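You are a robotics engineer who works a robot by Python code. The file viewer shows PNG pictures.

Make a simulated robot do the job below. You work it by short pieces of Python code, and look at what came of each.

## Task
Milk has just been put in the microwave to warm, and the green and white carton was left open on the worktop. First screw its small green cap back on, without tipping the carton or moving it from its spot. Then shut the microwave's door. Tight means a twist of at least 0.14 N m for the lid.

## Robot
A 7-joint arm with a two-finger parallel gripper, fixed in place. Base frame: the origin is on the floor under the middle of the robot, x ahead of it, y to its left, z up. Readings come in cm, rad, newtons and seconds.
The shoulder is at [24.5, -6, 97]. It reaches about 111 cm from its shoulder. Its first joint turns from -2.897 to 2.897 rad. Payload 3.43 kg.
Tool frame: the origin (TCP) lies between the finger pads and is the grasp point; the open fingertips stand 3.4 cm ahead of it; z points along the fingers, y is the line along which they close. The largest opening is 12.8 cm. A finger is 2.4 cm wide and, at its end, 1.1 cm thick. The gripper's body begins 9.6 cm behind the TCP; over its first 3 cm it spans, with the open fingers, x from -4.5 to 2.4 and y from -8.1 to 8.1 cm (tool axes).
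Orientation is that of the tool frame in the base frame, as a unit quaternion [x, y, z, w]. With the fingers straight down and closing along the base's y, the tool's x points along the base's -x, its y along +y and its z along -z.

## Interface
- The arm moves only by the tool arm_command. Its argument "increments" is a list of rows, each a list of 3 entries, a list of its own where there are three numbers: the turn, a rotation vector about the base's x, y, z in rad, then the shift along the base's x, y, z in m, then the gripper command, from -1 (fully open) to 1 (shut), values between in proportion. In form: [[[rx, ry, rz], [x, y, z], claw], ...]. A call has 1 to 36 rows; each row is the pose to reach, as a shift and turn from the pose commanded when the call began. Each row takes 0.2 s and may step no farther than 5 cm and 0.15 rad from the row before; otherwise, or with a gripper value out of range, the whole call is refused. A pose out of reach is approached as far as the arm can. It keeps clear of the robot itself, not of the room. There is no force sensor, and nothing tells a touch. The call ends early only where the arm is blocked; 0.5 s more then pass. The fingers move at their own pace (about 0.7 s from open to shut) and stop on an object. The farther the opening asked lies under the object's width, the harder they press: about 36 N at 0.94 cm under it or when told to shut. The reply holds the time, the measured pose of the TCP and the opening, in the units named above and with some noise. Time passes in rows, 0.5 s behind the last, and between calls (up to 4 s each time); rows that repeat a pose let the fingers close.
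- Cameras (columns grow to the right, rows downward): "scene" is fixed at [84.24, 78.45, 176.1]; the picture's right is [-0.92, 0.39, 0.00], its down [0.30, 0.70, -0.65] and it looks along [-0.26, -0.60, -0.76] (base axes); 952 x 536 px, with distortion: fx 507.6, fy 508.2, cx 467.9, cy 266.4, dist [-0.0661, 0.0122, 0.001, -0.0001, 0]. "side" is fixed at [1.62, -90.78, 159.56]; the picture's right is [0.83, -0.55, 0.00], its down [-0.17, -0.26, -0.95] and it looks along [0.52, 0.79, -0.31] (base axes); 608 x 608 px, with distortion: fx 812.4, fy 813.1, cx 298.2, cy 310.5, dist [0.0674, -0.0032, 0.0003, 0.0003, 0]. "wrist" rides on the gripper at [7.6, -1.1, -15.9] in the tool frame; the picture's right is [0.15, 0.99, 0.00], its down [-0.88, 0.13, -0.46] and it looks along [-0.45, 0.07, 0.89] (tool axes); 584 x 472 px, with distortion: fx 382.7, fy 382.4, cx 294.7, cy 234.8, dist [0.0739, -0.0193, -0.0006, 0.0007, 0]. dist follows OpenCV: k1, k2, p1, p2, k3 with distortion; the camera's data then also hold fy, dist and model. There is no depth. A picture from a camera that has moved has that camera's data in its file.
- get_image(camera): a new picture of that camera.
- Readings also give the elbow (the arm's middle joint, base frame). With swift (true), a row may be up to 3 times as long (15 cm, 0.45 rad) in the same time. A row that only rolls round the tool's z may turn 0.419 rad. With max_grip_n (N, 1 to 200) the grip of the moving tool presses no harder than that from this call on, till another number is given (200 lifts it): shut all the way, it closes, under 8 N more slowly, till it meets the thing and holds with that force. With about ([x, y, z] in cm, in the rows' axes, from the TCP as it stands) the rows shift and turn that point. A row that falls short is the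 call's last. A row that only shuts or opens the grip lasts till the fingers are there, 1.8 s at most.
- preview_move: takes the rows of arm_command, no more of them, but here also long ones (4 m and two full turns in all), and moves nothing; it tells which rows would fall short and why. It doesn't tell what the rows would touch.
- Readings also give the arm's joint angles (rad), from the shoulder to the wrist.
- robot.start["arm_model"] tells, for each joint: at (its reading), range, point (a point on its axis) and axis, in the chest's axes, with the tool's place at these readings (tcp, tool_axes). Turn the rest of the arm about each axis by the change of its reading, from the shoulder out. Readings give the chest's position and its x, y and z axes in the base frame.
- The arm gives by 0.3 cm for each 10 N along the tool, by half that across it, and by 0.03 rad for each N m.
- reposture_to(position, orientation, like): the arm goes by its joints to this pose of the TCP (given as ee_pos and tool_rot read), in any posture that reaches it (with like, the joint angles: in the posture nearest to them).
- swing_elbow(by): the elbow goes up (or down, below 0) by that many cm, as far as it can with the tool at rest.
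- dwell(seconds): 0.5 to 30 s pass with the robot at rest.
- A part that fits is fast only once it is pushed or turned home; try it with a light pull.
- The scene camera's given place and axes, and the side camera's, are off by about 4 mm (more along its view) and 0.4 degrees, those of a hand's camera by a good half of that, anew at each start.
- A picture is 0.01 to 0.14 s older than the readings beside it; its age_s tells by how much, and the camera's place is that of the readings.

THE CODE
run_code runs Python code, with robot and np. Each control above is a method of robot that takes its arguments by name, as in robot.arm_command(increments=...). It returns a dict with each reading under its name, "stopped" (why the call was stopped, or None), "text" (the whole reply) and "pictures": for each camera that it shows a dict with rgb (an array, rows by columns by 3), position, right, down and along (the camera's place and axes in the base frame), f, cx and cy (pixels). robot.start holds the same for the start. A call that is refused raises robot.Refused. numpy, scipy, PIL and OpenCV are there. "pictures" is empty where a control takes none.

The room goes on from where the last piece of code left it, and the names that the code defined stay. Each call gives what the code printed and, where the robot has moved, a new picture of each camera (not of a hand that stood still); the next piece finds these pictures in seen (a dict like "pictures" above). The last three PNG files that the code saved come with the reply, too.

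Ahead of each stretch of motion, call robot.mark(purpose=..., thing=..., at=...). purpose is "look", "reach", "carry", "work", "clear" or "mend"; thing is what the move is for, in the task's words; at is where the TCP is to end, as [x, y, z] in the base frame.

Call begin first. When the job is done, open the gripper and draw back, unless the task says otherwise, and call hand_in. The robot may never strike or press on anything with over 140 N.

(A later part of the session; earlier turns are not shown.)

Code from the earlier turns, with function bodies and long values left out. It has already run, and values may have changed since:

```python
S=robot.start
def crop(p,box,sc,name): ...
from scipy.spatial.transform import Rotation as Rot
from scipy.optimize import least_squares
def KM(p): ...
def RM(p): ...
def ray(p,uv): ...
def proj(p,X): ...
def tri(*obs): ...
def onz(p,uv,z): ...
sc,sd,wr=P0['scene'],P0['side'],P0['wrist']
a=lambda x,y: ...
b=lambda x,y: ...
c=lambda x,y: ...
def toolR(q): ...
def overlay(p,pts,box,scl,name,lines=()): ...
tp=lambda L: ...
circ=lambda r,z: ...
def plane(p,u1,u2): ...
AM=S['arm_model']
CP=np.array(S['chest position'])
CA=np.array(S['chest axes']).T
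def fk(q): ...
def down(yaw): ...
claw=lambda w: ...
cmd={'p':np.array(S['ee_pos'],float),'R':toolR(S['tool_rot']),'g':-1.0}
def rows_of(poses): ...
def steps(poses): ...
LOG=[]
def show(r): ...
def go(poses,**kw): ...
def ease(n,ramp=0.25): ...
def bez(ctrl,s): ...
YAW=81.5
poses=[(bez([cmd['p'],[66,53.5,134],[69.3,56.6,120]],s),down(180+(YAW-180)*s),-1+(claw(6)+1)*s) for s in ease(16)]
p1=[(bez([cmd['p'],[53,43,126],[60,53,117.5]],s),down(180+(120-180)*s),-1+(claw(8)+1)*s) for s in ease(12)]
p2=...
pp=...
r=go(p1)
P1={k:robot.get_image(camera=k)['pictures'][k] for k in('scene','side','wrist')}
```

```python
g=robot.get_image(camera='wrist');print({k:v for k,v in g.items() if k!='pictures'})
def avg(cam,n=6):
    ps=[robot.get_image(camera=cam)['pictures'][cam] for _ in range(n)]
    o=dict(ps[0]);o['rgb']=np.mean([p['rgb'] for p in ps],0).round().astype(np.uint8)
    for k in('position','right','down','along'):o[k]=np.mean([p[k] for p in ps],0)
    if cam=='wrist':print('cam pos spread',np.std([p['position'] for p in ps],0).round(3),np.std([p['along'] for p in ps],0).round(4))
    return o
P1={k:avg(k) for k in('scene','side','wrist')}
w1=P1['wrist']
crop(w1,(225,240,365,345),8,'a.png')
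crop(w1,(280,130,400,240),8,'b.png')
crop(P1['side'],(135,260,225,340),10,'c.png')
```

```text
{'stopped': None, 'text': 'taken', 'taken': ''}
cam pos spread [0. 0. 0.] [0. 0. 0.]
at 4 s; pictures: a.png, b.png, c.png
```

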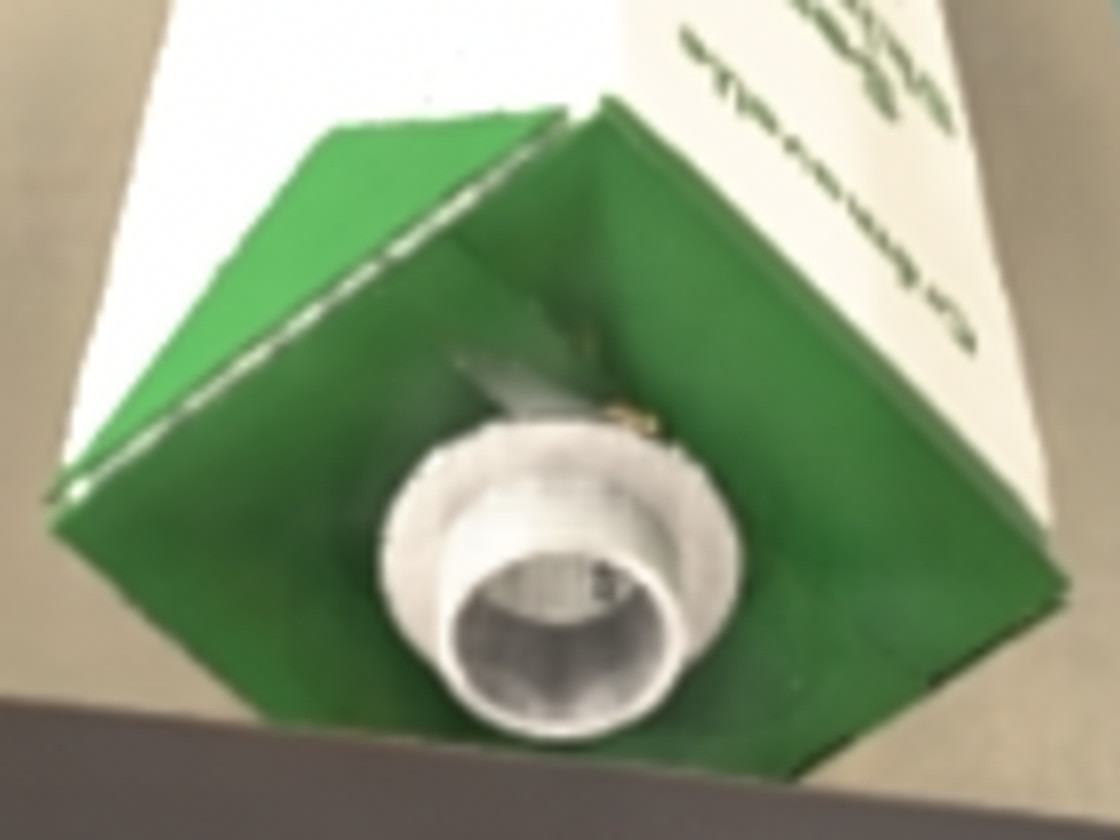

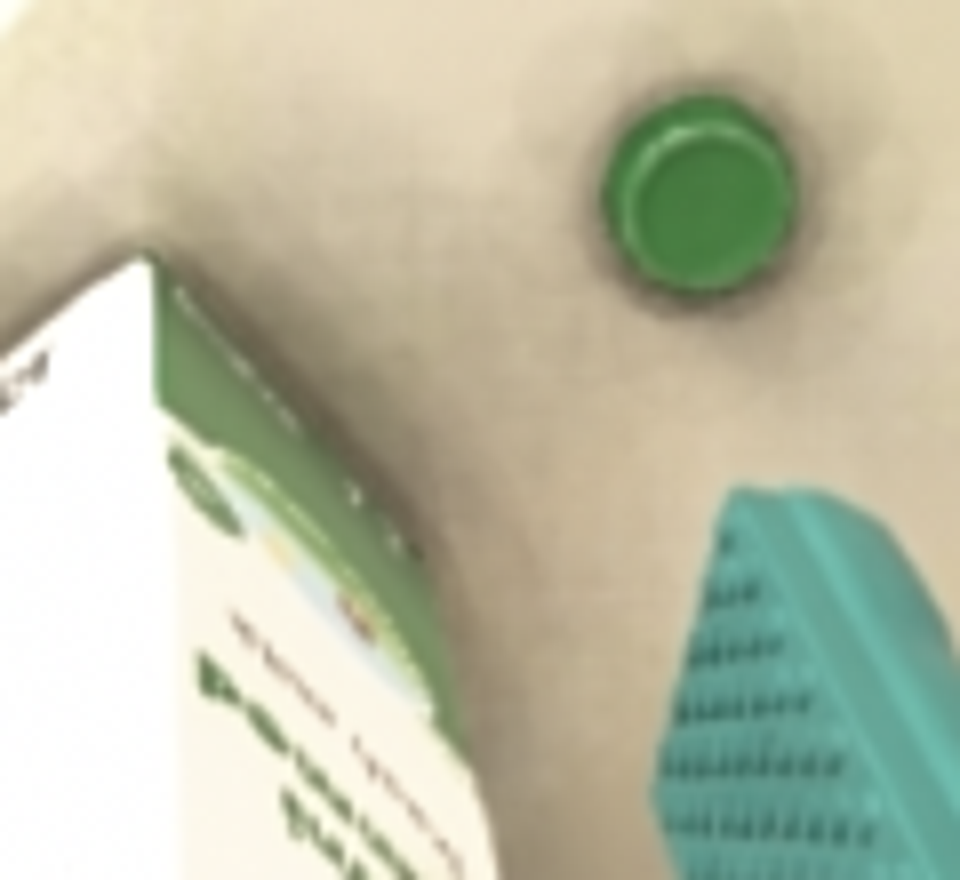

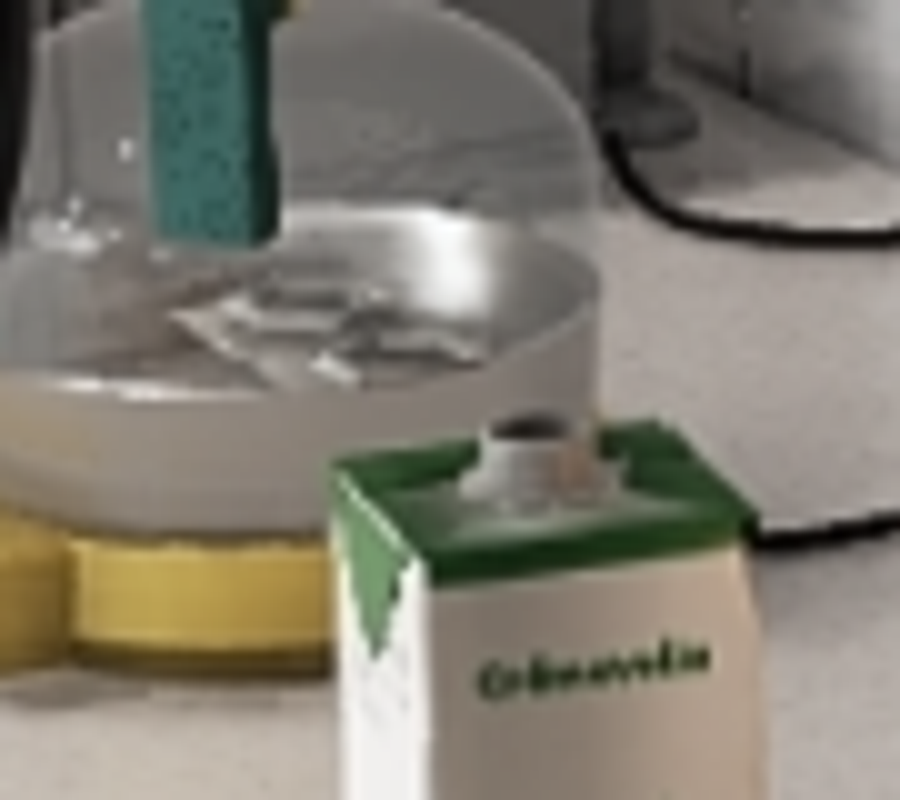

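```python
def cv(x0,y0,s): return lambda x,y:(x0+x/s-.5,y0+y/s-.5)
A6=cv(440,330,6);B6=cv(140,270,6);C6=cv(330,200,6);A5=cv(320,160,5);B4=cv(160,290,4);C5=cv(100,120,5)
W8=cv(225,240,8);V8=cv(280,130,8);S10=cv(135,260,10);H5=cv(560,0,5);F2=cv(0,0,2)
CAM={'sc':sc,'sd':sd,'w0':wr,'w1':w1}
POSE={'w0':(np.array(S['ee_pos']),toolR(S['tool_rot'])),'w1':(np.array(r['ee_pos']),toolR(r['tool_rot']))}
OBS={'neck':[('sc',A6(350,223),.5),('sd',S10(535,430),.5),('w1',W8(560,645),.5)],
'c--':[('sc',A6(447,110),.7),('sd',S10(425,555),.7),('w0',C6(425,695),1),('w1',W8(50,520),1)],
'c-+':[('sc',A6(517,335),.7),('sd',S10(330,465),.7),('w0',C6(706,772),1),('w1',W8(600,112),1.5)],
'c+-':[('sc',A6(188,160),.7),('sd',S10(757,510),.7)],
'c++':[('sc',A6(250,390),.7),('sd',S10(655,420),.7),('w1',W8(1072,592),1)],
'cap':[('sc',A6(357,950),.5),('w1',V8(706,208),.5)],
'b-+':[('sc',A6(450,705),1),('w1',V8(147,252),1),('w0',C6(445,280),1.5)],
'b--':[('w0',C6(247,222),1),('w1',F2(525,380),2)],
'ht':[('sc',A5(935,282),.7),('w0',C5(470,425),.7),('sd',B4(78,337),1)],
'hb':[('sc',A5(912,577),1),('w0',C5(605,192),1),('sd',B4(97,725),1)],
'dfto':[('sc',A5(930,122),1),('sd',B4(90,287),1)],'dfti':[('sc',A5(895,80),1),('sd',B4(132,303),1)],
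'dhto':[('sc',A5(145,458),1),('sd',B4(697,95),1)],'dhti':[('sc',A5(108,412),1),('sd',B4(742,108),1)],
'dfbo':[('w0',C5(487,92),1),('sd',B4(115,872),1)],'dfbi':[('w0',C5(400,92),1),('sd',B4(153,895),1)],
'dhbo':[('sc',A5(247,875),1),('w0',C5(607,935),1.5)],
'mwt':[('sc',(327,257),1.5),('sd',B4(757,80),1.5)],'mwb':[('sc',A5(168,905),1),('sd',B4(750,590),1.5)]}
# known tool points: (camera, pose, tool point, pixel, sigma)
KN=[('w0','w0',[1.2,-6.4,3.4],F2(338,324),1),('w0','w0',[1.2,6.4,3.4],F2(834,394),1),('w0','w0',[-1.2,6.4,3.4],F2(809,472),1),
('w1','w1',[1.2,4,3.4],V8(731,487),1),('w1','w1',[-1.2,4,3.4],V8(650,795),1),('w1','w1',[1.2,-4,3.4],F2(434,337),1),
('sd','w1',[1.2,4,3.4],S10(155,240),1),('sd','w1',[-1.2,4,3.4],S10(255,248),1),
('sc','w0',[-1.2,6.4,3.4],H5(283,856),1.5),('sc','w0',[-1.2,-6.4,3.4],H5(52,620),1.5),('sc','w0',[1.2,-6.4,3.4],H5(108,612),2)]
def corr(name,x):
    p=dict(CAM[name])
    if name[0]=='w':
        Rt=POSE[name][1];dp=Rt@x[12:15];dr=Rt@x[15:18]
    else:
        i=0 if name=='sc' else 6;dp=x[i:i+3];dr=x[i+3:i+6]
    Q=Rot.from_rotvec(dr).as_matrix();p['position']=p['position']+dp
    for k in('right','down','along'):p[k]=Q@p[k]
    return p
def BA(extra=None):
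    global XC,PT
    names=list(OBS);X0=[tri(*[(CAM[c],uv) for c,uv,_ in OBS[n]])[0] for n in names]
    sg=np.array(([.4]*3+[.006]*3)*2+[.2]*3+[.004]*3)
    def res(x):
        C={n:corr(n,x) for n in CAM};o=[x[:18]/sg];D={}
        for i,n in enumerate(names):
            X=x[18+3*i:21+3*i];D[n]=X
            for c,uv,s in OBS[n]:o.append((proj(C[c],X)[0]-uv)/s)
        for c,ps,tpt,uv,s in KN:o.append((proj(C[c],POSE[ps][0]+POSE[ps][1]@np.array(tpt))[0]-uv)/s)
        zs=[D[n][2] for n in('c--','c-+','c+-','c++')];o.append((zs-np.mean(zs))/.1)
        o.append((D['c-+']-D['b-+'])[:2]/.15);o.append((D['ht']-D['hb'])[:2]/.1)
        return np.concatenate(o)
    s=least_squares(res,np.r_[np.zeros(18),np.ravel(X0)],loss='soft_l1');XC=s.x[:18]
    cov=np.linalg.inv(s.jac.T@s.jac);sd_=np.sqrt(np.diag(cov))
    PT={n:s.x[18+3*i:21+3*i] for i,n in enumerate(names)}
    print('cam corr',XC.round(4).reshape(6,3).tolist(),'rms',np.sqrt(np.mean(s.fun**2)).round(2))
    C={n:corr(n,XC) for n in CAM}
    for i,n in enumerate(names):print(n,PT[n].round(2),sd_[18+3*i:21+3*i].round(2),[(c,(proj(C[c],PT[n])[0]-uv).round(1).tolist()) for c,uv,_ in OBS[n]])
    print([(c,(proj(C[c],POSE[ps][0]+POSE[ps][1]@np.array(tpt))[0]-uv).round(1).tolist()) for c,ps,tpt,uv,s in KN])
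BA()
```

```text
cam corr [[0.1579, -0.3323, -0.012], [-0.009, 0.0047, 0.0037], [0.0374, -0.0639, 0.0055], [0.0002, -0.0008, 0.0022], [0.0985, 0.1113, 0.1634], [-0.0029, -0.0022, 0.0002]] rms 0.78
neck [ 65.87  45.54 112.27] [0.07 0.08 0.13] [('sc', [0.2, -0.2]), ('sd', [0.4, -0.0]), ('w1', [0.1, -0.1])]
c-- [ 62.02  42.97 111.07] [0.07 0.1  0.13] [('sc', [-0.4, 0.0]), ('sd', [-0.9, 0.4]), ('w0', [0.6, 0.4]), ('w1', [-0.2, 0.3])]
c-+ [ 63.2   49.31 111.05] [0.09 0.09 0.13] [('sc', [0.2, 0.4]), ('sd', [0.1, -0.2]), ('w0', [-0.1, 0.8]), ('w1', [-1.0, 0.4])]
c+- [ 68.54  41.82 111.13] [0.12 0.14 0.14] [('sc', [-0.2, 0.1]), ('sd', [-0.3, 0.3])]
c++ [ 69.65  48.16 111.13] [0.09 0.09 0.14] [('sc', [-0.1, 0.5]), ('sd', [0.1, -0.0]), ('w1', [-0.5, -0.0])]
cap [68.94 54.91 89.91] [0.11 0.1  0.37] [('sc', [-0.1, -0.1]), ('w1', [0.0, -0.1])]
b-+ [63.23 49.32 89.11] [0.11 0.13 0.42] [('sc', [0.2, -0.8]), ('w1', [0.4, -0.5]), ('w0', [-1.0, 0.1])]
b-- [62.31 43.4  88.52] [0.23 0.21 0.54] [('w0', [0.3, -0.5]), ('w1', [0.6, 1.6])]
ht [ 50.39  16.65 111.16] [0.11 0.11 0.17] [('sc', [0.4, -0.0]), ('w0', [0.2, -0.5]), ('sd', [1.3, -0.6])]
hb [50.33 16.68 94.19] [0.14 0.13 0.22] [('sc', [0.7, -0.1]), ('w0', [-0.2, 1.2]), ('sd', [0.6, 0.4])]
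dfto [ 48.75  12.23 114.96] [0.17 0.26 0.18] [('sc', [0.1, -0.0]), ('sd', [0.1, 0.0])]
dfti [ 49.11   9.6  115.13] [0.19 0.27 0.18] [('sc', [-0.5, -0.0]), ('sd', [-0.4, 0.0])]
dhto [ 80.28  17.82 115.14] [0.17 0.24 0.21] [('sc', [-0.3, -0.1]), ('sd', [-0.3, 0.1])]
dhti [ 80.89  15.3  115.15] [0.17 0.24 0.21] [('sc', [-0.1, -0.0]), ('sd', [-0.1, 0.1])]
dfbo [48.78 12.41 90.29] [0.17 0.19 0.24] [('w0', [-0.0, 0.0]), ('sd', [-0.0, 0.0])]
dfbi [49.15  9.84 90.47] [0.17 0.19 0.24] [('w0', [-0.0, 0.1]), ('sd', [-0.1, 0.0])]
dhbo [80.39 17.83 90.57] [0.24 0.31 0.47] [('sc', [0.3, 0.2]), ('w0', [-0.6, 0.4])]
mwt [ 83.77  17.93 115.23] [0.24 0.33 0.27] [('sc', [0.4, 0.2]), ('sd', [0.4, -0.2])]
mwb [83.74 17.81 90.43] [0.22 0.26 0.3 ] [('sc', [-0.0, -0.0]), ('sd', [-0.1, 0.0])]
[('w0', [-0.5, 0.4]), ('w0', [-4.4, -0.3]), ('w0', [-4.3, 0.4]), ('w1', [1.5, -1.5]), ('w1', [1.3, 0.3]), ('w1', [3.9, -0.3]), ('sd', [-0.4, -0.8]), ('sd', [-0.5, -0.1]), ('sc', [-1.6, -0.6]), ('sc', [-0.7, 0.9]), ('sc', [0.9, -0.6])]
at 4 s; pictures: none, as the robot has not moved
```

```python
TL=Rot.from_rotvec([0,0.0136,0]).as_matrix()
def fk2(q):
    Rm=np.eye(3);t=np.zeros(3);pts=[];axs=[]
    for i in range(7):
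        ax=np.array(AM['axis'][i]);ax/=np.linalg.norm(ax);p=np.array(AM['point'][i])
        pts.append(TL@(CP+CA@(Rm@p+t)));axs.append(TL@CA@Rm@ax)
        Ri=Rot.from_rotvec(ax*(q[i]-AM['at'][i])).as_matrix()
        t=t+Rm@(p-Ri@p);Rm=Rm@Ri
    return TL@(CP+CA@(Rm@np.array(AM['tcp'])+t)),TL@CA@Rm@np.array(AM['tool_axes']).T,np.array(pts),np.array(axs)
f=fk2(r['joint angles']);print(f[0],f[1][:,2],f[2].round(1),f[3].round(2),sep='\n')
def ring(c,ax,rad,h):
    u=np.cross(ax,[.3,.2,.9]);u/=np.linalg.norm(u);v=np.cross(ax,u)
    return [c+ax*h+rad*(np.cos(t)*u+np.sin(t)*v) for t in np.linspace(0,2*np.pi,40)]
def corr2(p,name):
    CAM['_']=p
    q=dict(p)
    if name=='w': return q
    i=0 if name=='sc' else 6;Q=Rot.from_rotvec(XC[i+3:i+6]).as_matrix();q['position']=q['position']+XC[i:i+3]
    for k in('right','down','along'):q[k]=Q@q[k]
    del CAM['_'];return q
J,AX=f[2],f[3]
L=[ring(J[4],AX[4],4,h) for h in(-3.5,3.5)]+[ring(J[5],AX[5],4,h) for h in(-3.5,3.5)]+[ring(J[3],AX[3],5,h) for h in(-4,4)]+[J]
overlay(corr2(P1['scene'],'sc'),J,(510,60,700,400),4,'a.png',L)
overlay(corr2(P1['side'],'sd'),J,(40,100,190,300),6,'b.png',L)
crop(P1['side'],(80,105,180,230),9,'c.png')
```

```text
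[ 59.74449223  53.09241468 117.63849153]
[-0.00643258 -0.00263126 -0.9999357 ]
[[ 25.6  -6.   81.7]
 [ 25.8  -6.   96.7]
 [ 29.4   0.9 108. ]
 [ 39.6  19.7 131.9]
 [ 54.7  46.5 141.3]
 [ 59.9  53.2 142.7]
 [ 59.9  53.1 135.7]]
[[-0.01 -0.   -1.  ]
 [-0.89  0.45  0.01]
 [ 0.26  0.5   0.82]
 [-0.87  0.5  -0.02]
 [ 0.1   0.13 -0.99]
 [-0.79  0.62  0.  ]
 [-0.01 -0.   -1.  ]]
at 4 s; pictures: a.png, b.png, c.png
```

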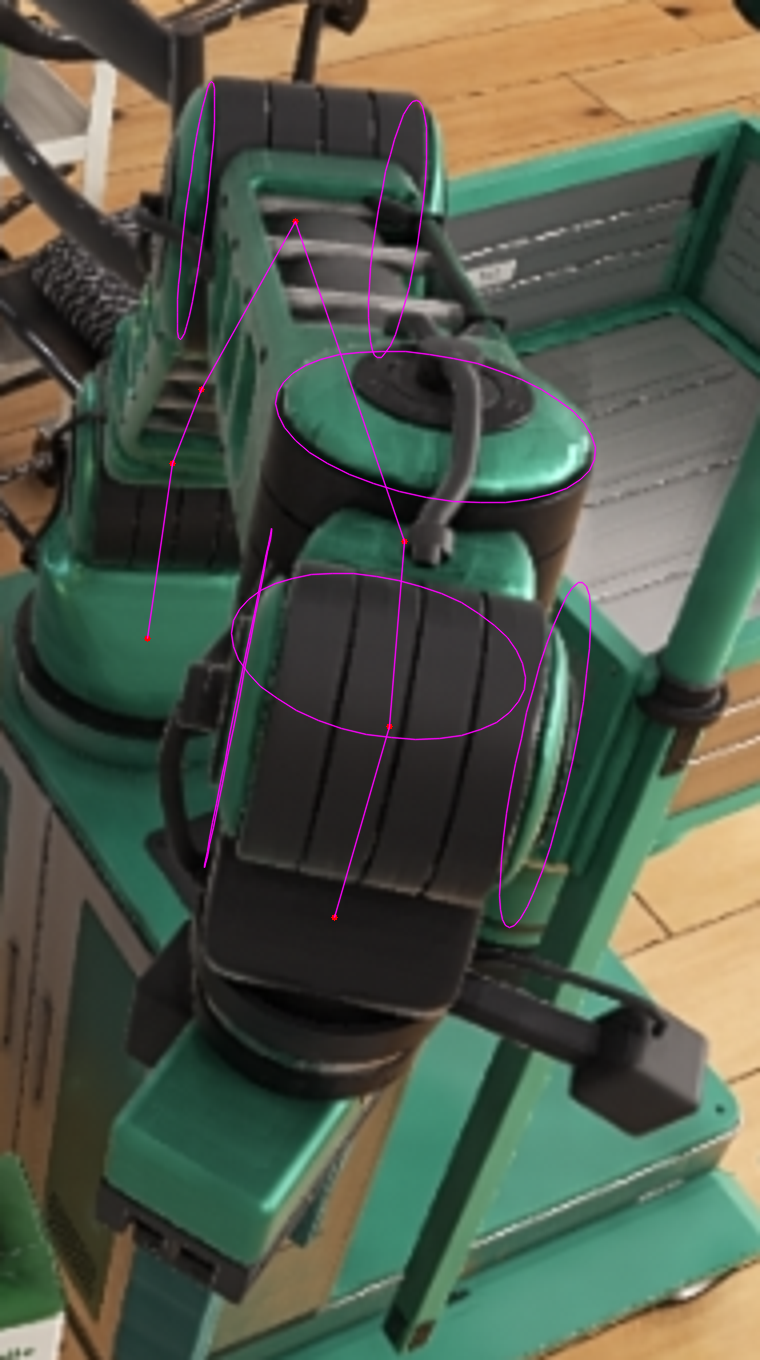

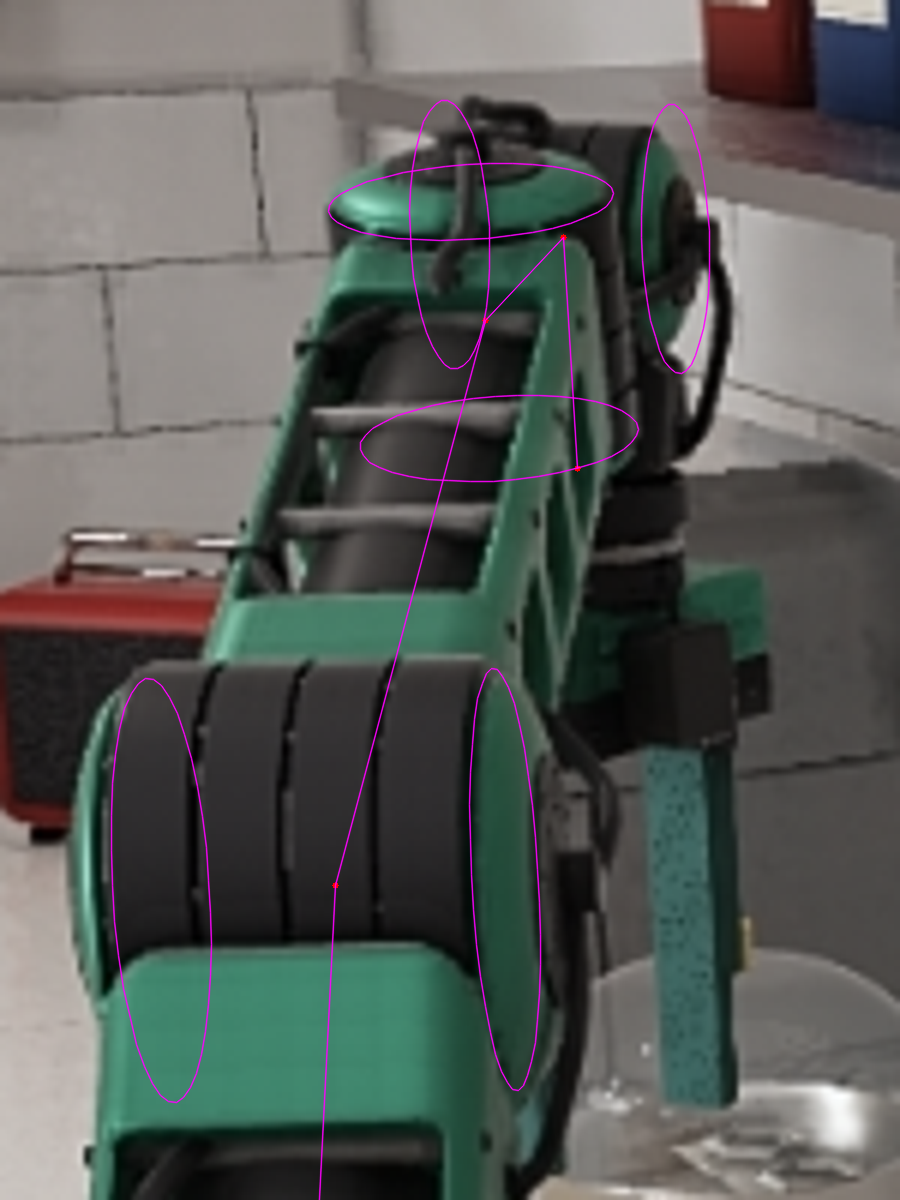

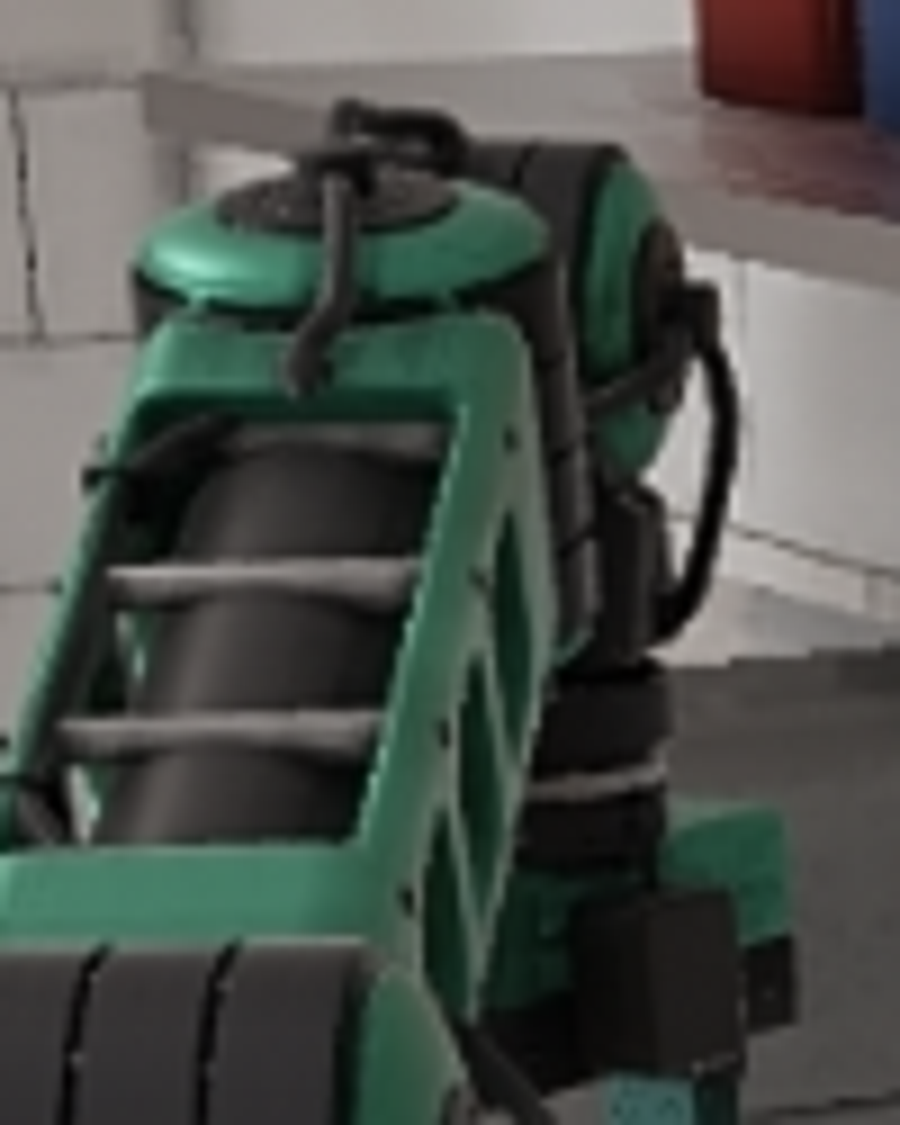

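```python
RNG=np.array(AM['range'])
def ik(p,Rm,q0,q3=None):
    def res(q):
        f=fk2(q);o=[f[0]-p,30*Rot.from_matrix(f[1]@Rm.T).as_rotvec(),.02*(q-q0)]
        if q3 is not None:o.append([10*(q[2]-q3)])
        return np.concatenate(o)
    s=least_squares(res,np.clip(q0,RNG[:,0]+1e-3,RNG[:,1]-1e-3),bounds=(RNG[:,0],RNG[:,1]));return s.x,np.linalg.norm(s.fun[:6])
def segd(P,a,b):
    t=np.clip((P-a)@(b-a)/((b-a)@(b-a)),0,1);return np.linalg.norm(P-a-t[:,None]*(b-a),axis=1).min()
def cyld(P,c,ax,rad,h):
    d=P-c;z=d@ax;rr=np.linalg.norm(d-z[:,None]*ax,axis=1);return np.hypot(np.maximum(abs(z)-h,0),np.maximum(rr-rad,0)).min()
door=np.vstack([np.linspace(PT['dfto'],PT['dhto'],30),np.linspace(PT['dfti'],PT['dhti'],30),np.linspace(PT['dfto'],PT['dfbo'],25),np.linspace(PT['dfti'],PT['dfbi'],25),np.linspace(PT['ht'],PT['hb'],20)+[-.5,.3,0]])
cs=[PT[k] for k in('c--','c-+','c++','c+-','c--')]
carton=np.vstack([np.linspace(cs[i],cs[i+1],10) for i in range(4)]+[ring(PT['neck'],np.array([0,0,1.]),1.05,0)])
def clear(q,obs):
    f=fk2(q);J,AX=f[2],f[3]
    return dict(upper=round(segd(obs,J[1],J[3])-5.2,1),elbow=round(cyld(obs,J[3],AX[3],5,5.5),1),fore=round(segd(obs,J[3],J[4])-4.8,1),j5=round(cyld(obs,J[4],AX[4],4,4.6),1),j6=round(cyld(obs,J[5],AX[5],4,4.6),1),j7=round(segd(obs,J[5],f[0]-13*f[1][:,2])-4.5,1))
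q0=np.array(r['joint angles'])
for z in(99,92.5):
  for q3 in(-.2,-.1,0,.1,.2):
    q,e=ik(np.array([68.94,54.9,z]),down(80),q0,q3);print(z,q.round(2),round(e,2),fk2(q)[2][3].round(1));print('   door',{k:float(v) for k,v in clear(q,door).items()},'\n   carton',{k:float(v) for k,v in clear(q,carton).items()})
```

```text
99 [-0.98  0.75 -0.14  0.99 -0.38  1.38  3.  ] 0.42 [ 45.6  22.  127. ]
   door {'upper': 4.4, 'elbow': 9.1, 'fore': 11.1, 'j5': 27.1, 'j6': 33.8, 'j7': 33.9} 
   carton {'upper': 25.9, 'elbow': 26.0, 'fore': 8.6, 'j5': 8.6, 'j6': 10.2, 'j7': 1.9}
99 [-0.97  0.75 -0.1   0.98 -0.33  1.39  2.97] 0.0 [ 46.   21.9 126.8]
   door {'upper': 4.1, 'elbow': 8.8, 'fore': 10.8, 'j5': 27.3, 'j6': 33.8, 'j7': 34.0} 
   carton {'upper': 25.6, 'elbow': 25.7, 'fore': 8.6, 'j5': 8.6, 'j6': 10.3, 'j7': 2.1}
99 [-0.97  0.74  0.    1.    0.06  1.39  2.65] 0.0 [ 45.5  21.9 127.2]
   door {'upper': 4.5, 'elbow': 9.0, 'fore': 11.1, 'j5': 29.1, 'j6': 33.4, 'j7': 34.0} 
   carton {'upper': 26.1, 'elbow': 26.2, 'fore': 8.8, 'j5': 8.5, 'j6': 9.8, 'j7': 2.1}
99 [-0.97  0.77  0.1   0.95  0.49  1.4   2.3 ] 0.0 [ 45.5  22.7 126.4]
   door {'upper': 4.4, 'elbow': 8.7, 'fore': 11.0, 'j5': 31.7, 'j6': 33.7, 'j7': 34.0} 
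   carton {'upper': 25.0, 'elbow': 24.8, 'fore': 9.5, 'j5': 8.6, 'j6': 9.4, 'j7': 2.1}
99 [-0.98  0.82  0.17  0.86  0.89  1.4   1.96] 0.32 [ 45.8  24.3 124.6]
   door {'upper': 4.3, 'elbow': 8.5, 'fore': 10.9, 'j5': 34.3, 'j6': 33.9, 'j7': 33.8} 
   carton {'upper': 23.0, 'elbow': 22.3, 'fore': 10.1, 'j5': 9.3, 'j6': 8.9, 'j7': 1.8}
92.5 [-1.01  0.79 -0.19  1.09 -0.4   1.25  3.  ] 0.04 [ 45.6  23.3 125.8]
   door {'upper': 4.4, 'elbow': 8.9, 'fore': 11.0, 'j5': 26.2, 'j6': 32.9, 'j7': 34.0} 
   carton {'upper': 24.3, 'elbow': 24.5, 'fore': 3.3, 'j5': 3.3, 'j6': 4.9, 'j7': 2.0}
92.5 [-0.99  0.77 -0.1   1.11 -0.19  1.25  2.84] 0.0 [ 45.7  22.8 126.2]
   door {'upper': 4.2, 'elbow': 8.8, 'fore': 10.9, 'j5': 27.0, 'j6': 32.6, 'j7': 34.0} 
   carton {'upper': 24.8, 'elbow': 25.0, 'fore': 3.3, 'j5': 3.2, 'j6': 4.6, 'j7': 2.0}
92.5 [-0.96  0.77  0.    1.11  0.04  1.25  2.67] 0.0 [ 46.1  22.5 126.3]
   door {'upper': 4.0, 'elbow': 8.5, 'fore': 10.7, 'j5': 28.1, 'j6': 32.5, 'j7': 34.0} 
   carton {'upper': 24.9, 'elbow': 25.1, 'fore': 3.5, 'j5': 3.1, 'j6': 4.2, 'j7': 2.0}
92.5 [-0.94  0.78  0.1   1.1   0.26  1.25  2.5 ] 0.0 [ 46.6  22.3 126.1]
   door {'upper': 3.6, 'elbow': 8.1, 'fore': 10.4, 'j5': 29.3, 'j6': 32.5, 'j7': 34.0} 
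   carton {'upper': 24.6, 'elbow': 24.6, 'fore': 4.0, 'j5': 3.1, 'j6': 3.7, 'j7': 2.0}
92.5 [-0.91  0.79  0.2   1.07  0.5   1.24  2.32] 0.0 [ 47.2  22.5 125.4]
   door {'upper': 3.1, 'elbow': 7.6, 'fore': 10.0, 'j5': 30.8, 'j6': 32.8, 'j7': 34.0} 
   carton {'upper': 23.9, 'elbow': 23.7, 'fore': 4.7, 'j5': 3.5, 'j6': 3.5, 'j7': 2.0}
at 4 s; pictures: none, as the robot has not moved
```

```python
YAW=80
g0=cmd['g']
p2=[(bez([cmd['p'],[64,57,112],[69,55.8,107],[69.0,55.0,96]],s),down(120+(YAW-120)*min(1,s*1.6)),g0+(claw(4.6)-g0)*min(1,s*1.5)) for s in ease(12,.35)]
print(steps(p2),robot.preview_move(increments=rows_of(p2))['text'])
r=go(p2)
print(clear(r['joint angles'],door),clear(r['joint angles'],carton))
P2={k:avg(k,4) for k in('scene','side','wrist')}
crop(P2['wrist'],(200,120,400,280),6,'a.png')
crop(P2['scene'],(440,400,580,536),6,'b.png')
```

```text
(np.float64(3.2), 0.143) every row is in reach
t 7.8 stopped None pos [68.93, 55.24, 96.03] cmd [69. 55. 96.] yaw 80.02 zaxis [-0.0074 -0.0036 -1.    ] rot err [-0.0036  0.0074  0.0004] open 4.68 q [-0.951, 0.799, 0.168, 0.965, 0.609, 1.346, 2.215] elbow [44.64, 23.54, 125.97]
{'upper': np.float64(3.8), 'elbow': np.float64(8.2), 'fore': np.float64(10.5), 'j5': np.float64(32.4), 'j6': np.float64(33.7), 'j7': np.float64(34.4)} {'upper': np.float64(23.7), 'elbow': np.float64(23.3), 'fore': np.float64(7.7), 'j5': np.float64(6.7), 'j6': np.float64(6.8), 'j7': np.float64(2.4)}
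cam pos spread [0. 0. 0.] [0. 0. 0.]
at 8 s; pictures: scene, wrist, side, a.png, b.png
```

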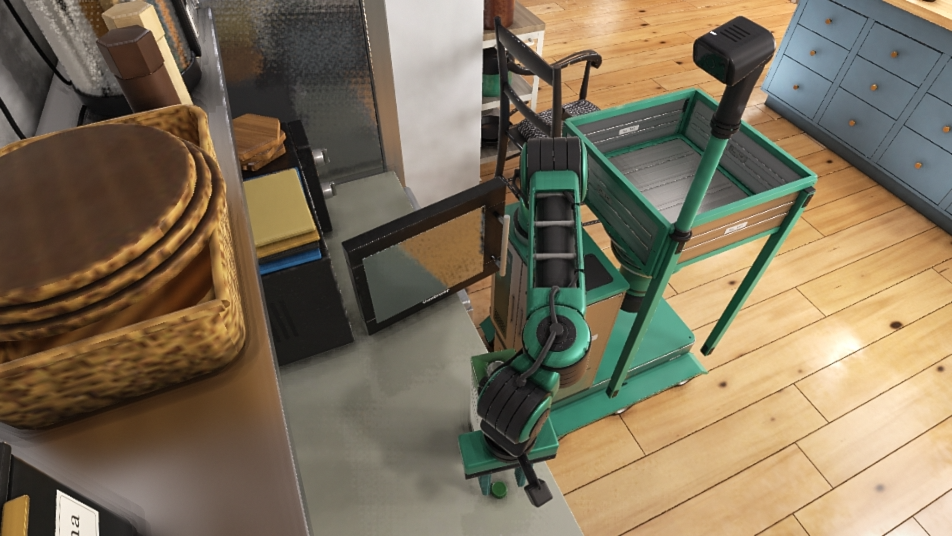

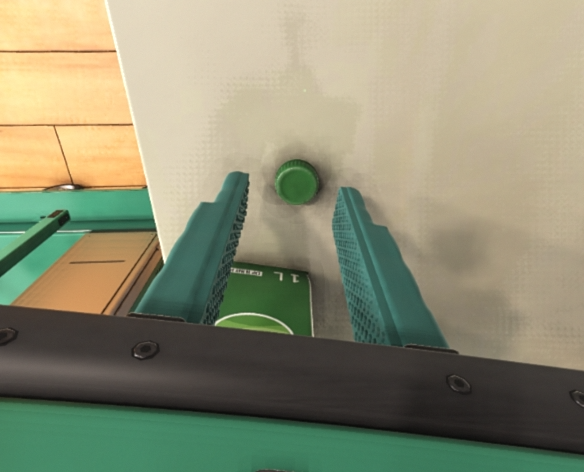

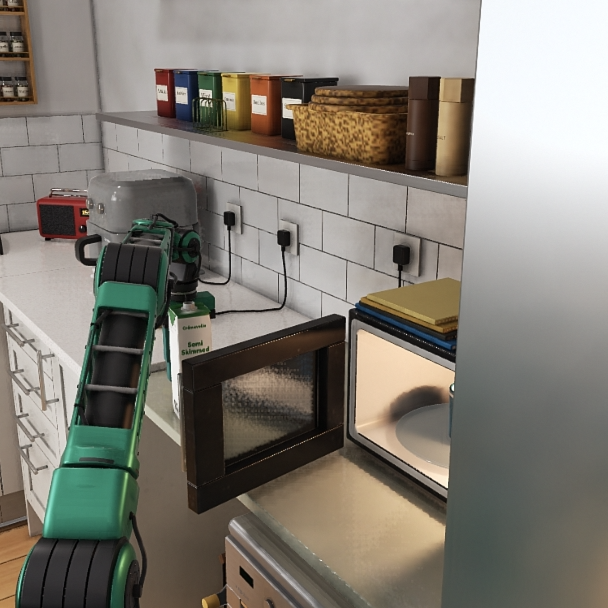

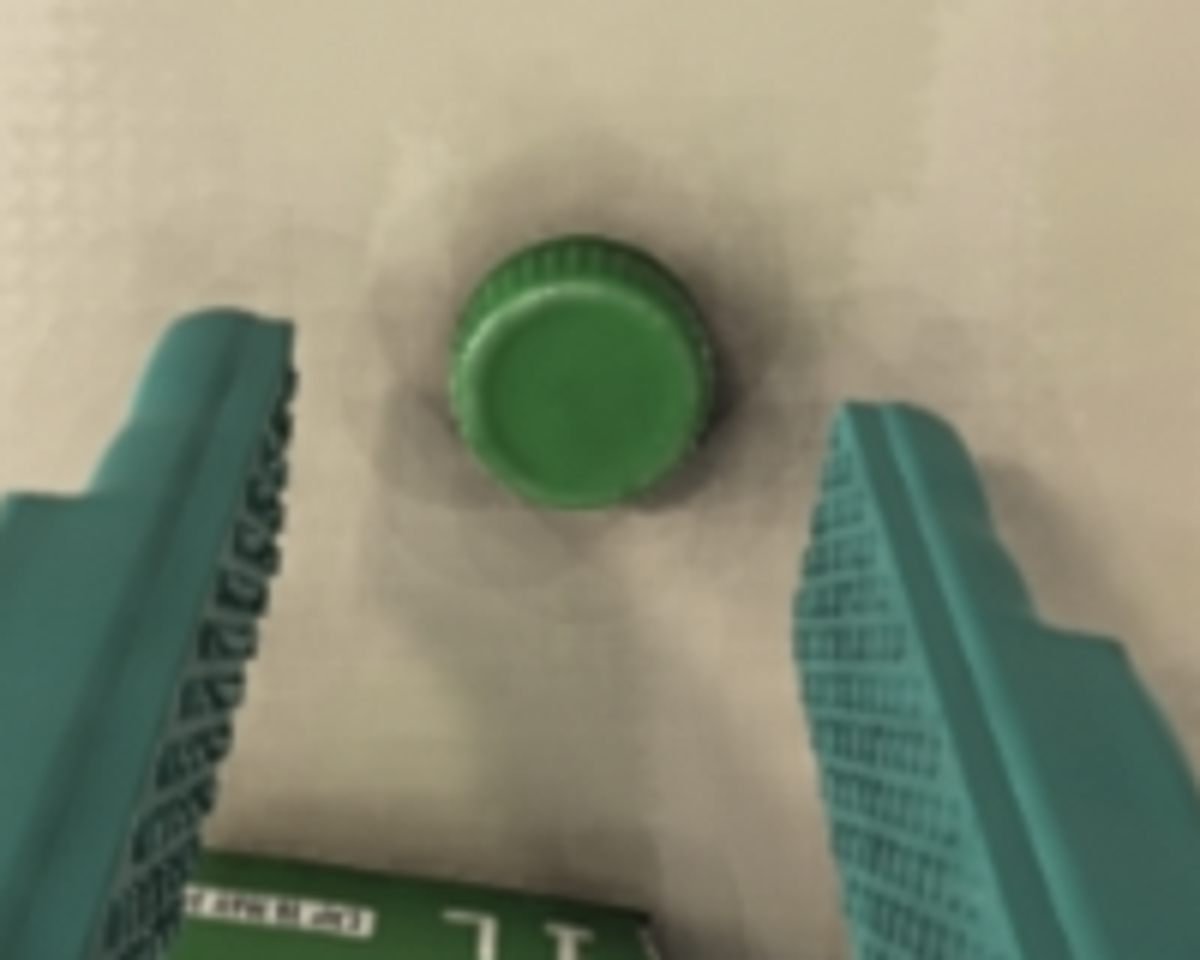

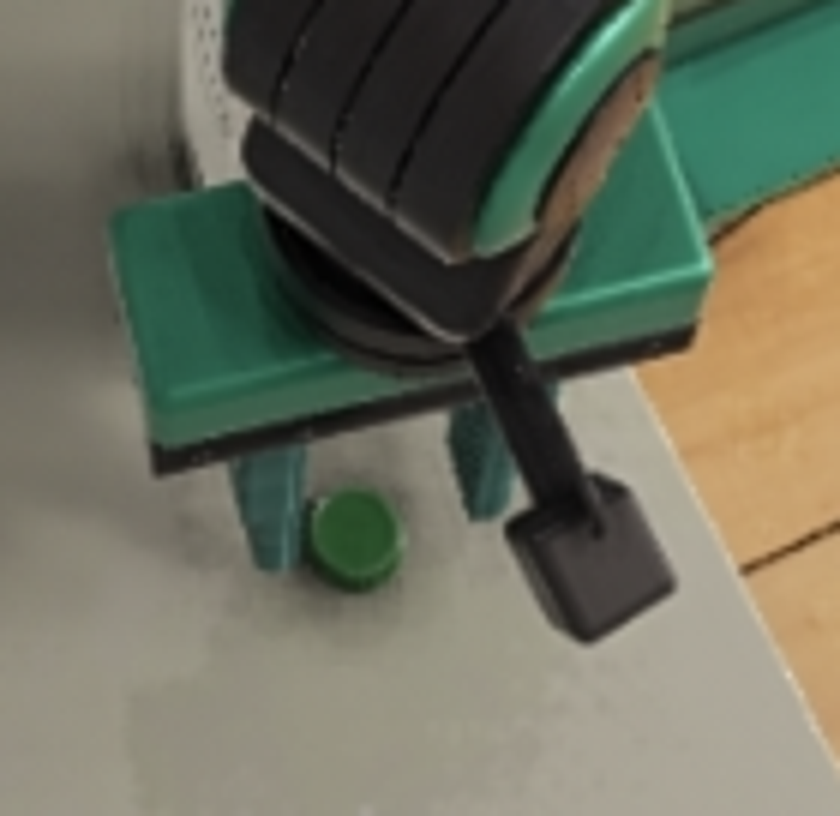

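```python
CAM.pop('_',None)
w2=P2['wrist'];CAM['w2']=w2;POSE['w2']=(np.array(r['ee_pos']),toolR(r['tool_rot']))
U6=cv(200,120,6);T6=cv(440,400,6)
OBS['cap']=[('sc',T6(356,528),.4),('w1',V8(706,208),.4),('w2',U6(581,395),.4)]
OBS['b++']=[('w2',U6(655,912),1),('sc',A6(233,748),.7),('w1',V8(420,560),2)]
hw=2.33
KN+=[('w2','w2',[1.2,-hw,3.4],U6(293,321),1),('w2','w2',[1.2,hw,3.4],U6(843,402),1),('w2','w2',[-1.2,hw,3.4],U6(793,610),1),('sc','w2',[1.2,hw,3.4],T6(298,566),.7),('sc','w2',[1.2,-hw,3.4],T6(473,521),.7)]
BA()
C2=corr('w2',XC);cp=PT['cap'];Z=np.array([0,0,1.])
overlay(C2,[cp],(250,135,345,225),10,'a.png',[ring(cp,Z,1.25,0),ring(cp,Z,1.4,-1.2)])
overlay(corr('sc',XC),[cp],(480,470,520,510),20,'b.png',[ring(cp,Z,1.25,0),ring(cp,Z,1.4,-1.2)])
overlay(corr('w0',XC),[cp],(400,250,450,300),16,'c.png',[ring(cp,Z,1.25,0),ring(cp,Z,1.4,-1.2)])
```

```text
cam corr [[0.1386, -0.4152, 0.3458], [-0.0061, 0.001, 0.0019], [-0.0472, -0.2134, 0.0251], [-0.0001, -0.0006, 0.0017], [0.0545, 0.1216, 0.2151], [-0.0028, -0.0012, 0.0003]] rms 0.88
neck [ 65.91  45.5  112.16] [0.06 0.08 0.13] [('sc', [0.3, -0.4]), ('sd', [0.4, 0.1]), ('w1', [0.1, -0.1])]
c-- [ 62.06  42.95 110.97] [0.07 0.09 0.13] [('sc', [-0.3, -0.2]), ('sd', [-1.0, 0.4]), ('w0', [0.3, 0.4]), ('w1', [0.1, 0.2])]
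c-+ [ 63.25  49.3  110.95] [0.08 0.09 0.13] [('sc', [0.3, 0.3]), ('sd', [0.1, -0.2]), ('w0', [-0.3, 0.9]), ('w1', [-0.6, 0.3])]
c+- [ 68.61  41.8  111.02] [0.11 0.14 0.14] [('sc', [-0.1, 0.1]), ('sd', [-0.2, 0.3])]
c++ [ 69.71  48.13 111.01] [0.08 0.09 0.13] [('sc', [0.1, 0.3]), ('sd', [0.2, 0.0]), ('w1', [-0.3, 0.0])]
cap [69.09 54.87 89.37] [0.04 0.08 0.21] [('sc', [-0.2, 0.2]), ('w1', [0.0, -0.2]), ('w2', [-0.0, 0.1])]
b-+ [63.29 49.3  88.85] [0.11 0.12 0.43] [('sc', [0.4, -1.4]), ('w1', [0.6, -0.5]), ('w0', [-1.5, -0.1])]
b-- [62.3  43.4  88.43] [0.23 0.21 0.52] [('w0', [0.3, -0.4]), ('w1', [0.6, 1.5])]
ht [ 50.41  16.65 111.05] [0.11 0.11 0.17] [('sc', [0.3, -0.1]), ('w0', [0.2, -0.4]), ('sd', [1.2, -0.6])]
hb [50.36 16.68 94.02] [0.13 0.13 0.22] [('sc', [0.7, -0.3]), ('w0', [-0.2, 1.4]), ('sd', [0.6, 0.5])]
dfto [ 48.78  12.23 114.86] [0.17 0.26 0.18] [('sc', [-0.0, 0.0]), ('sd', [-0.0, -0.0])]
dfti [ 49.13   9.59 115.03] [0.19 0.27 0.18] [('sc', [-0.7, -0.0]), ('sd', [-0.5, 0.0])]
dhto [ 80.33  17.71 115.07] [0.17 0.23 0.21] [('sc', [-0.2, -0.1]), ('sd', [-0.2, 0.1])]
dhti [ 80.94  15.19 115.09] [0.17 0.24 0.21] [('sc', [0.0, 0.0]), ('sd', [0.0, -0.0])]
dfbo [48.8  12.39 90.14] [0.16 0.19 0.25] [('w0', [-0.0, 0.1]), ('sd', [-0.1, 0.0])]
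dfbi [49.17  9.82 90.32] [0.16 0.19 0.24] [('w0', [-0.1, 0.2]), ('sd', [-0.2, 0.1])]
dhbo [80.54 17.75 90.34] [0.23 0.33 0.48] [('sc', [0.4, 0.3]), ('w0', [-0.9, 0.6])]
mwt [ 83.83  17.81 115.17] [0.24 0.33 0.28] [('sc', [0.6, 0.2]), ('sd', [0.7, -0.3])]
mwb [83.9  17.77 90.29] [0.2  0.25 0.3 ] [('sc', [0.1, 0.0]), ('sd', [0.2, -0.1])]
b++ [69.8  48.05 88.61] [0.07 0.22 0.39] [('w2', [-0.2, -0.1]), ('sc', [-0.2, -0.1]), ('w1', [0.9, -0.0])]
[('w0', [-1.0, 0.3]), ('w0', [-4.1, -0.3]), ('w0', [-4.0, 0.5]), ('w1', [1.7, -1.6]), ('w1', [1.5, 0.3]), ('w1', [3.6, -0.4]), ('sd', [-0.7, -1.2]), ('sd', [-0.8, -0.5]), ('sc', [-1.9, -0.9]), ('sc', [-0.9, 0.6]), ('sc', [0.6, -1.0]), ('w2', [3.3, -0.1]), ('w2', [-0.5, -1.2]), ('w2', [-0.8, 4.6]), ('sc', [0.3, -0.1]), ('sc', [-0.8, 0.4])]
at 8 s; pictures: a.png, b.png, c.png
```

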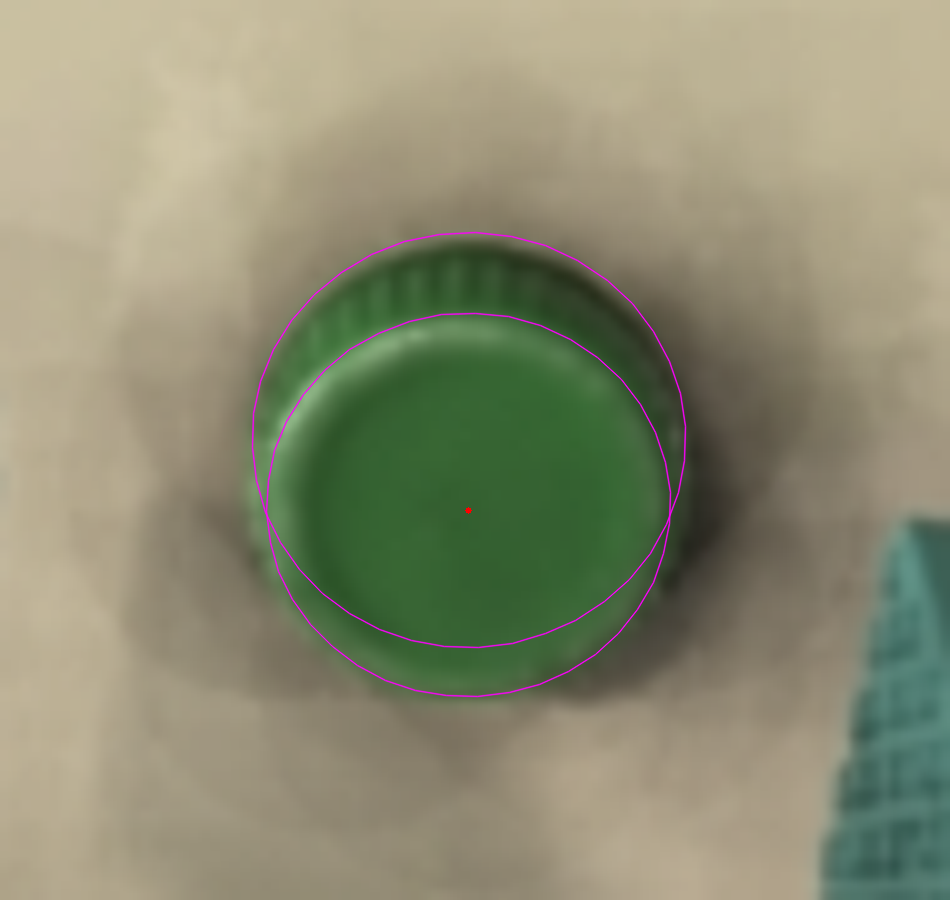

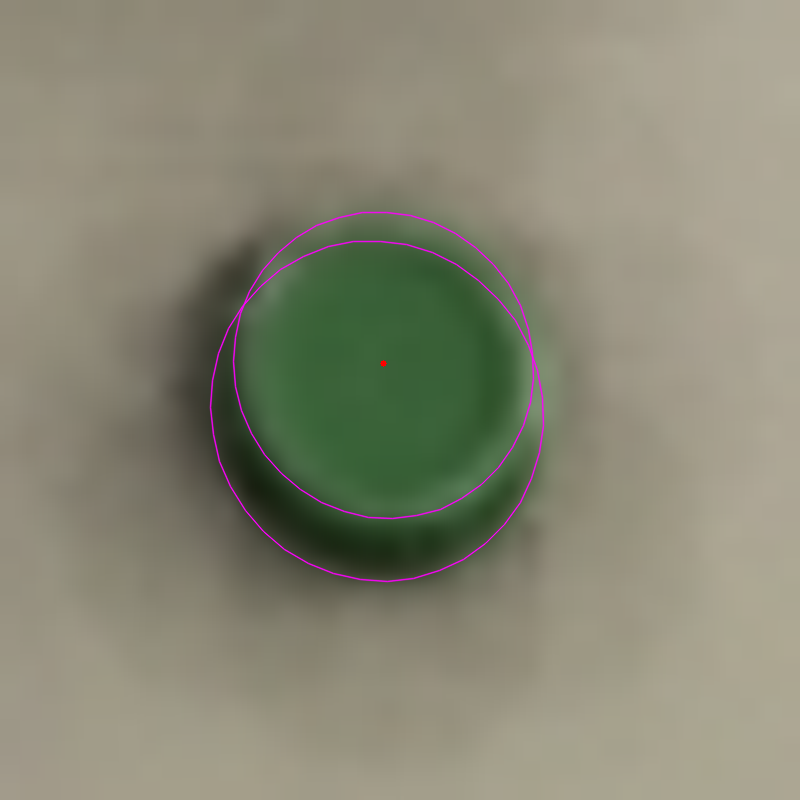

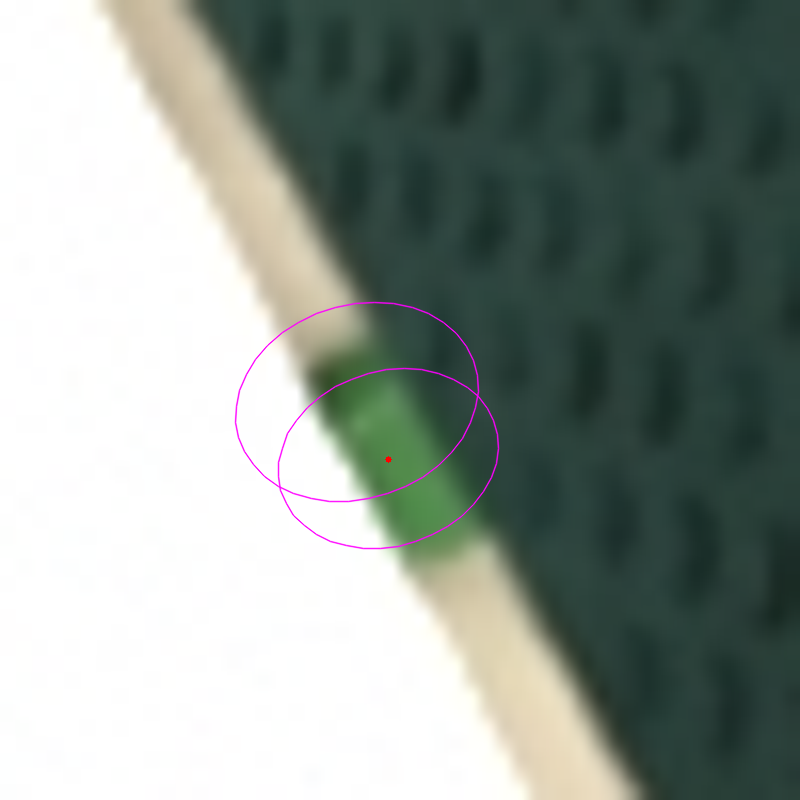

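```python
def line(p,Rm=None,g=None,n=5,ramp=.4):
    p0,R0,g0=cmd['p'],cmd['R'],cmd['g'];Rm=R0 if Rm is None else Rm;g=g0 if g is None else g
    rv=Rot.from_matrix(Rm@R0.T).as_rotvec()
    return [(p0+(np.array(p)-p0)*s,Rot.from_rotvec(rv*s).as_matrix()@R0,g0+(g-g0)*s) for s in ease(n,ramp)]
r=go(line([69.2,54.72,92.22],g=claw(3.8),n=5))
P3={k:avg(k,4) for k in('scene','wrist')}
w3=P3['wrist'];CAM['w3']=w3;POSE['w3']=(np.array(r['ee_pos']),toolR(r['tool_rot']))
T,R=POSE['w3']
overlay(corr('w3',XC),tp([[sx*1.2,sy*r['opening']/2,3.4] for sx in(-1,1) for sy in(-1,1)]+[[0,0,3.4]]),(235,150,355,250),9,'a.png',[ring(cp,Z,1.25,0),ring(cp,Z,1.4,-1.1)])
crop(P3['scene'],(465,460,535,520),12,'b.png')
```

```text
t 9.6 stopped None pos [68.93, 54.88, 92.43] cmd [69.2  54.72 92.22] yaw 80.18 zaxis [ 0.  0. -1.] rot err [0.     0.     0.0032] open 3.78 q [-0.902, 0.806, 0.253, 1.051, 0.625, 1.234, 2.225] elbow [45.89, 22.91, 125.56]
cam pos spread [0. 0. 0.] [0. 0. 0.]
at 10 s; pictures: scene, wrist, side, a.png, b.png
```

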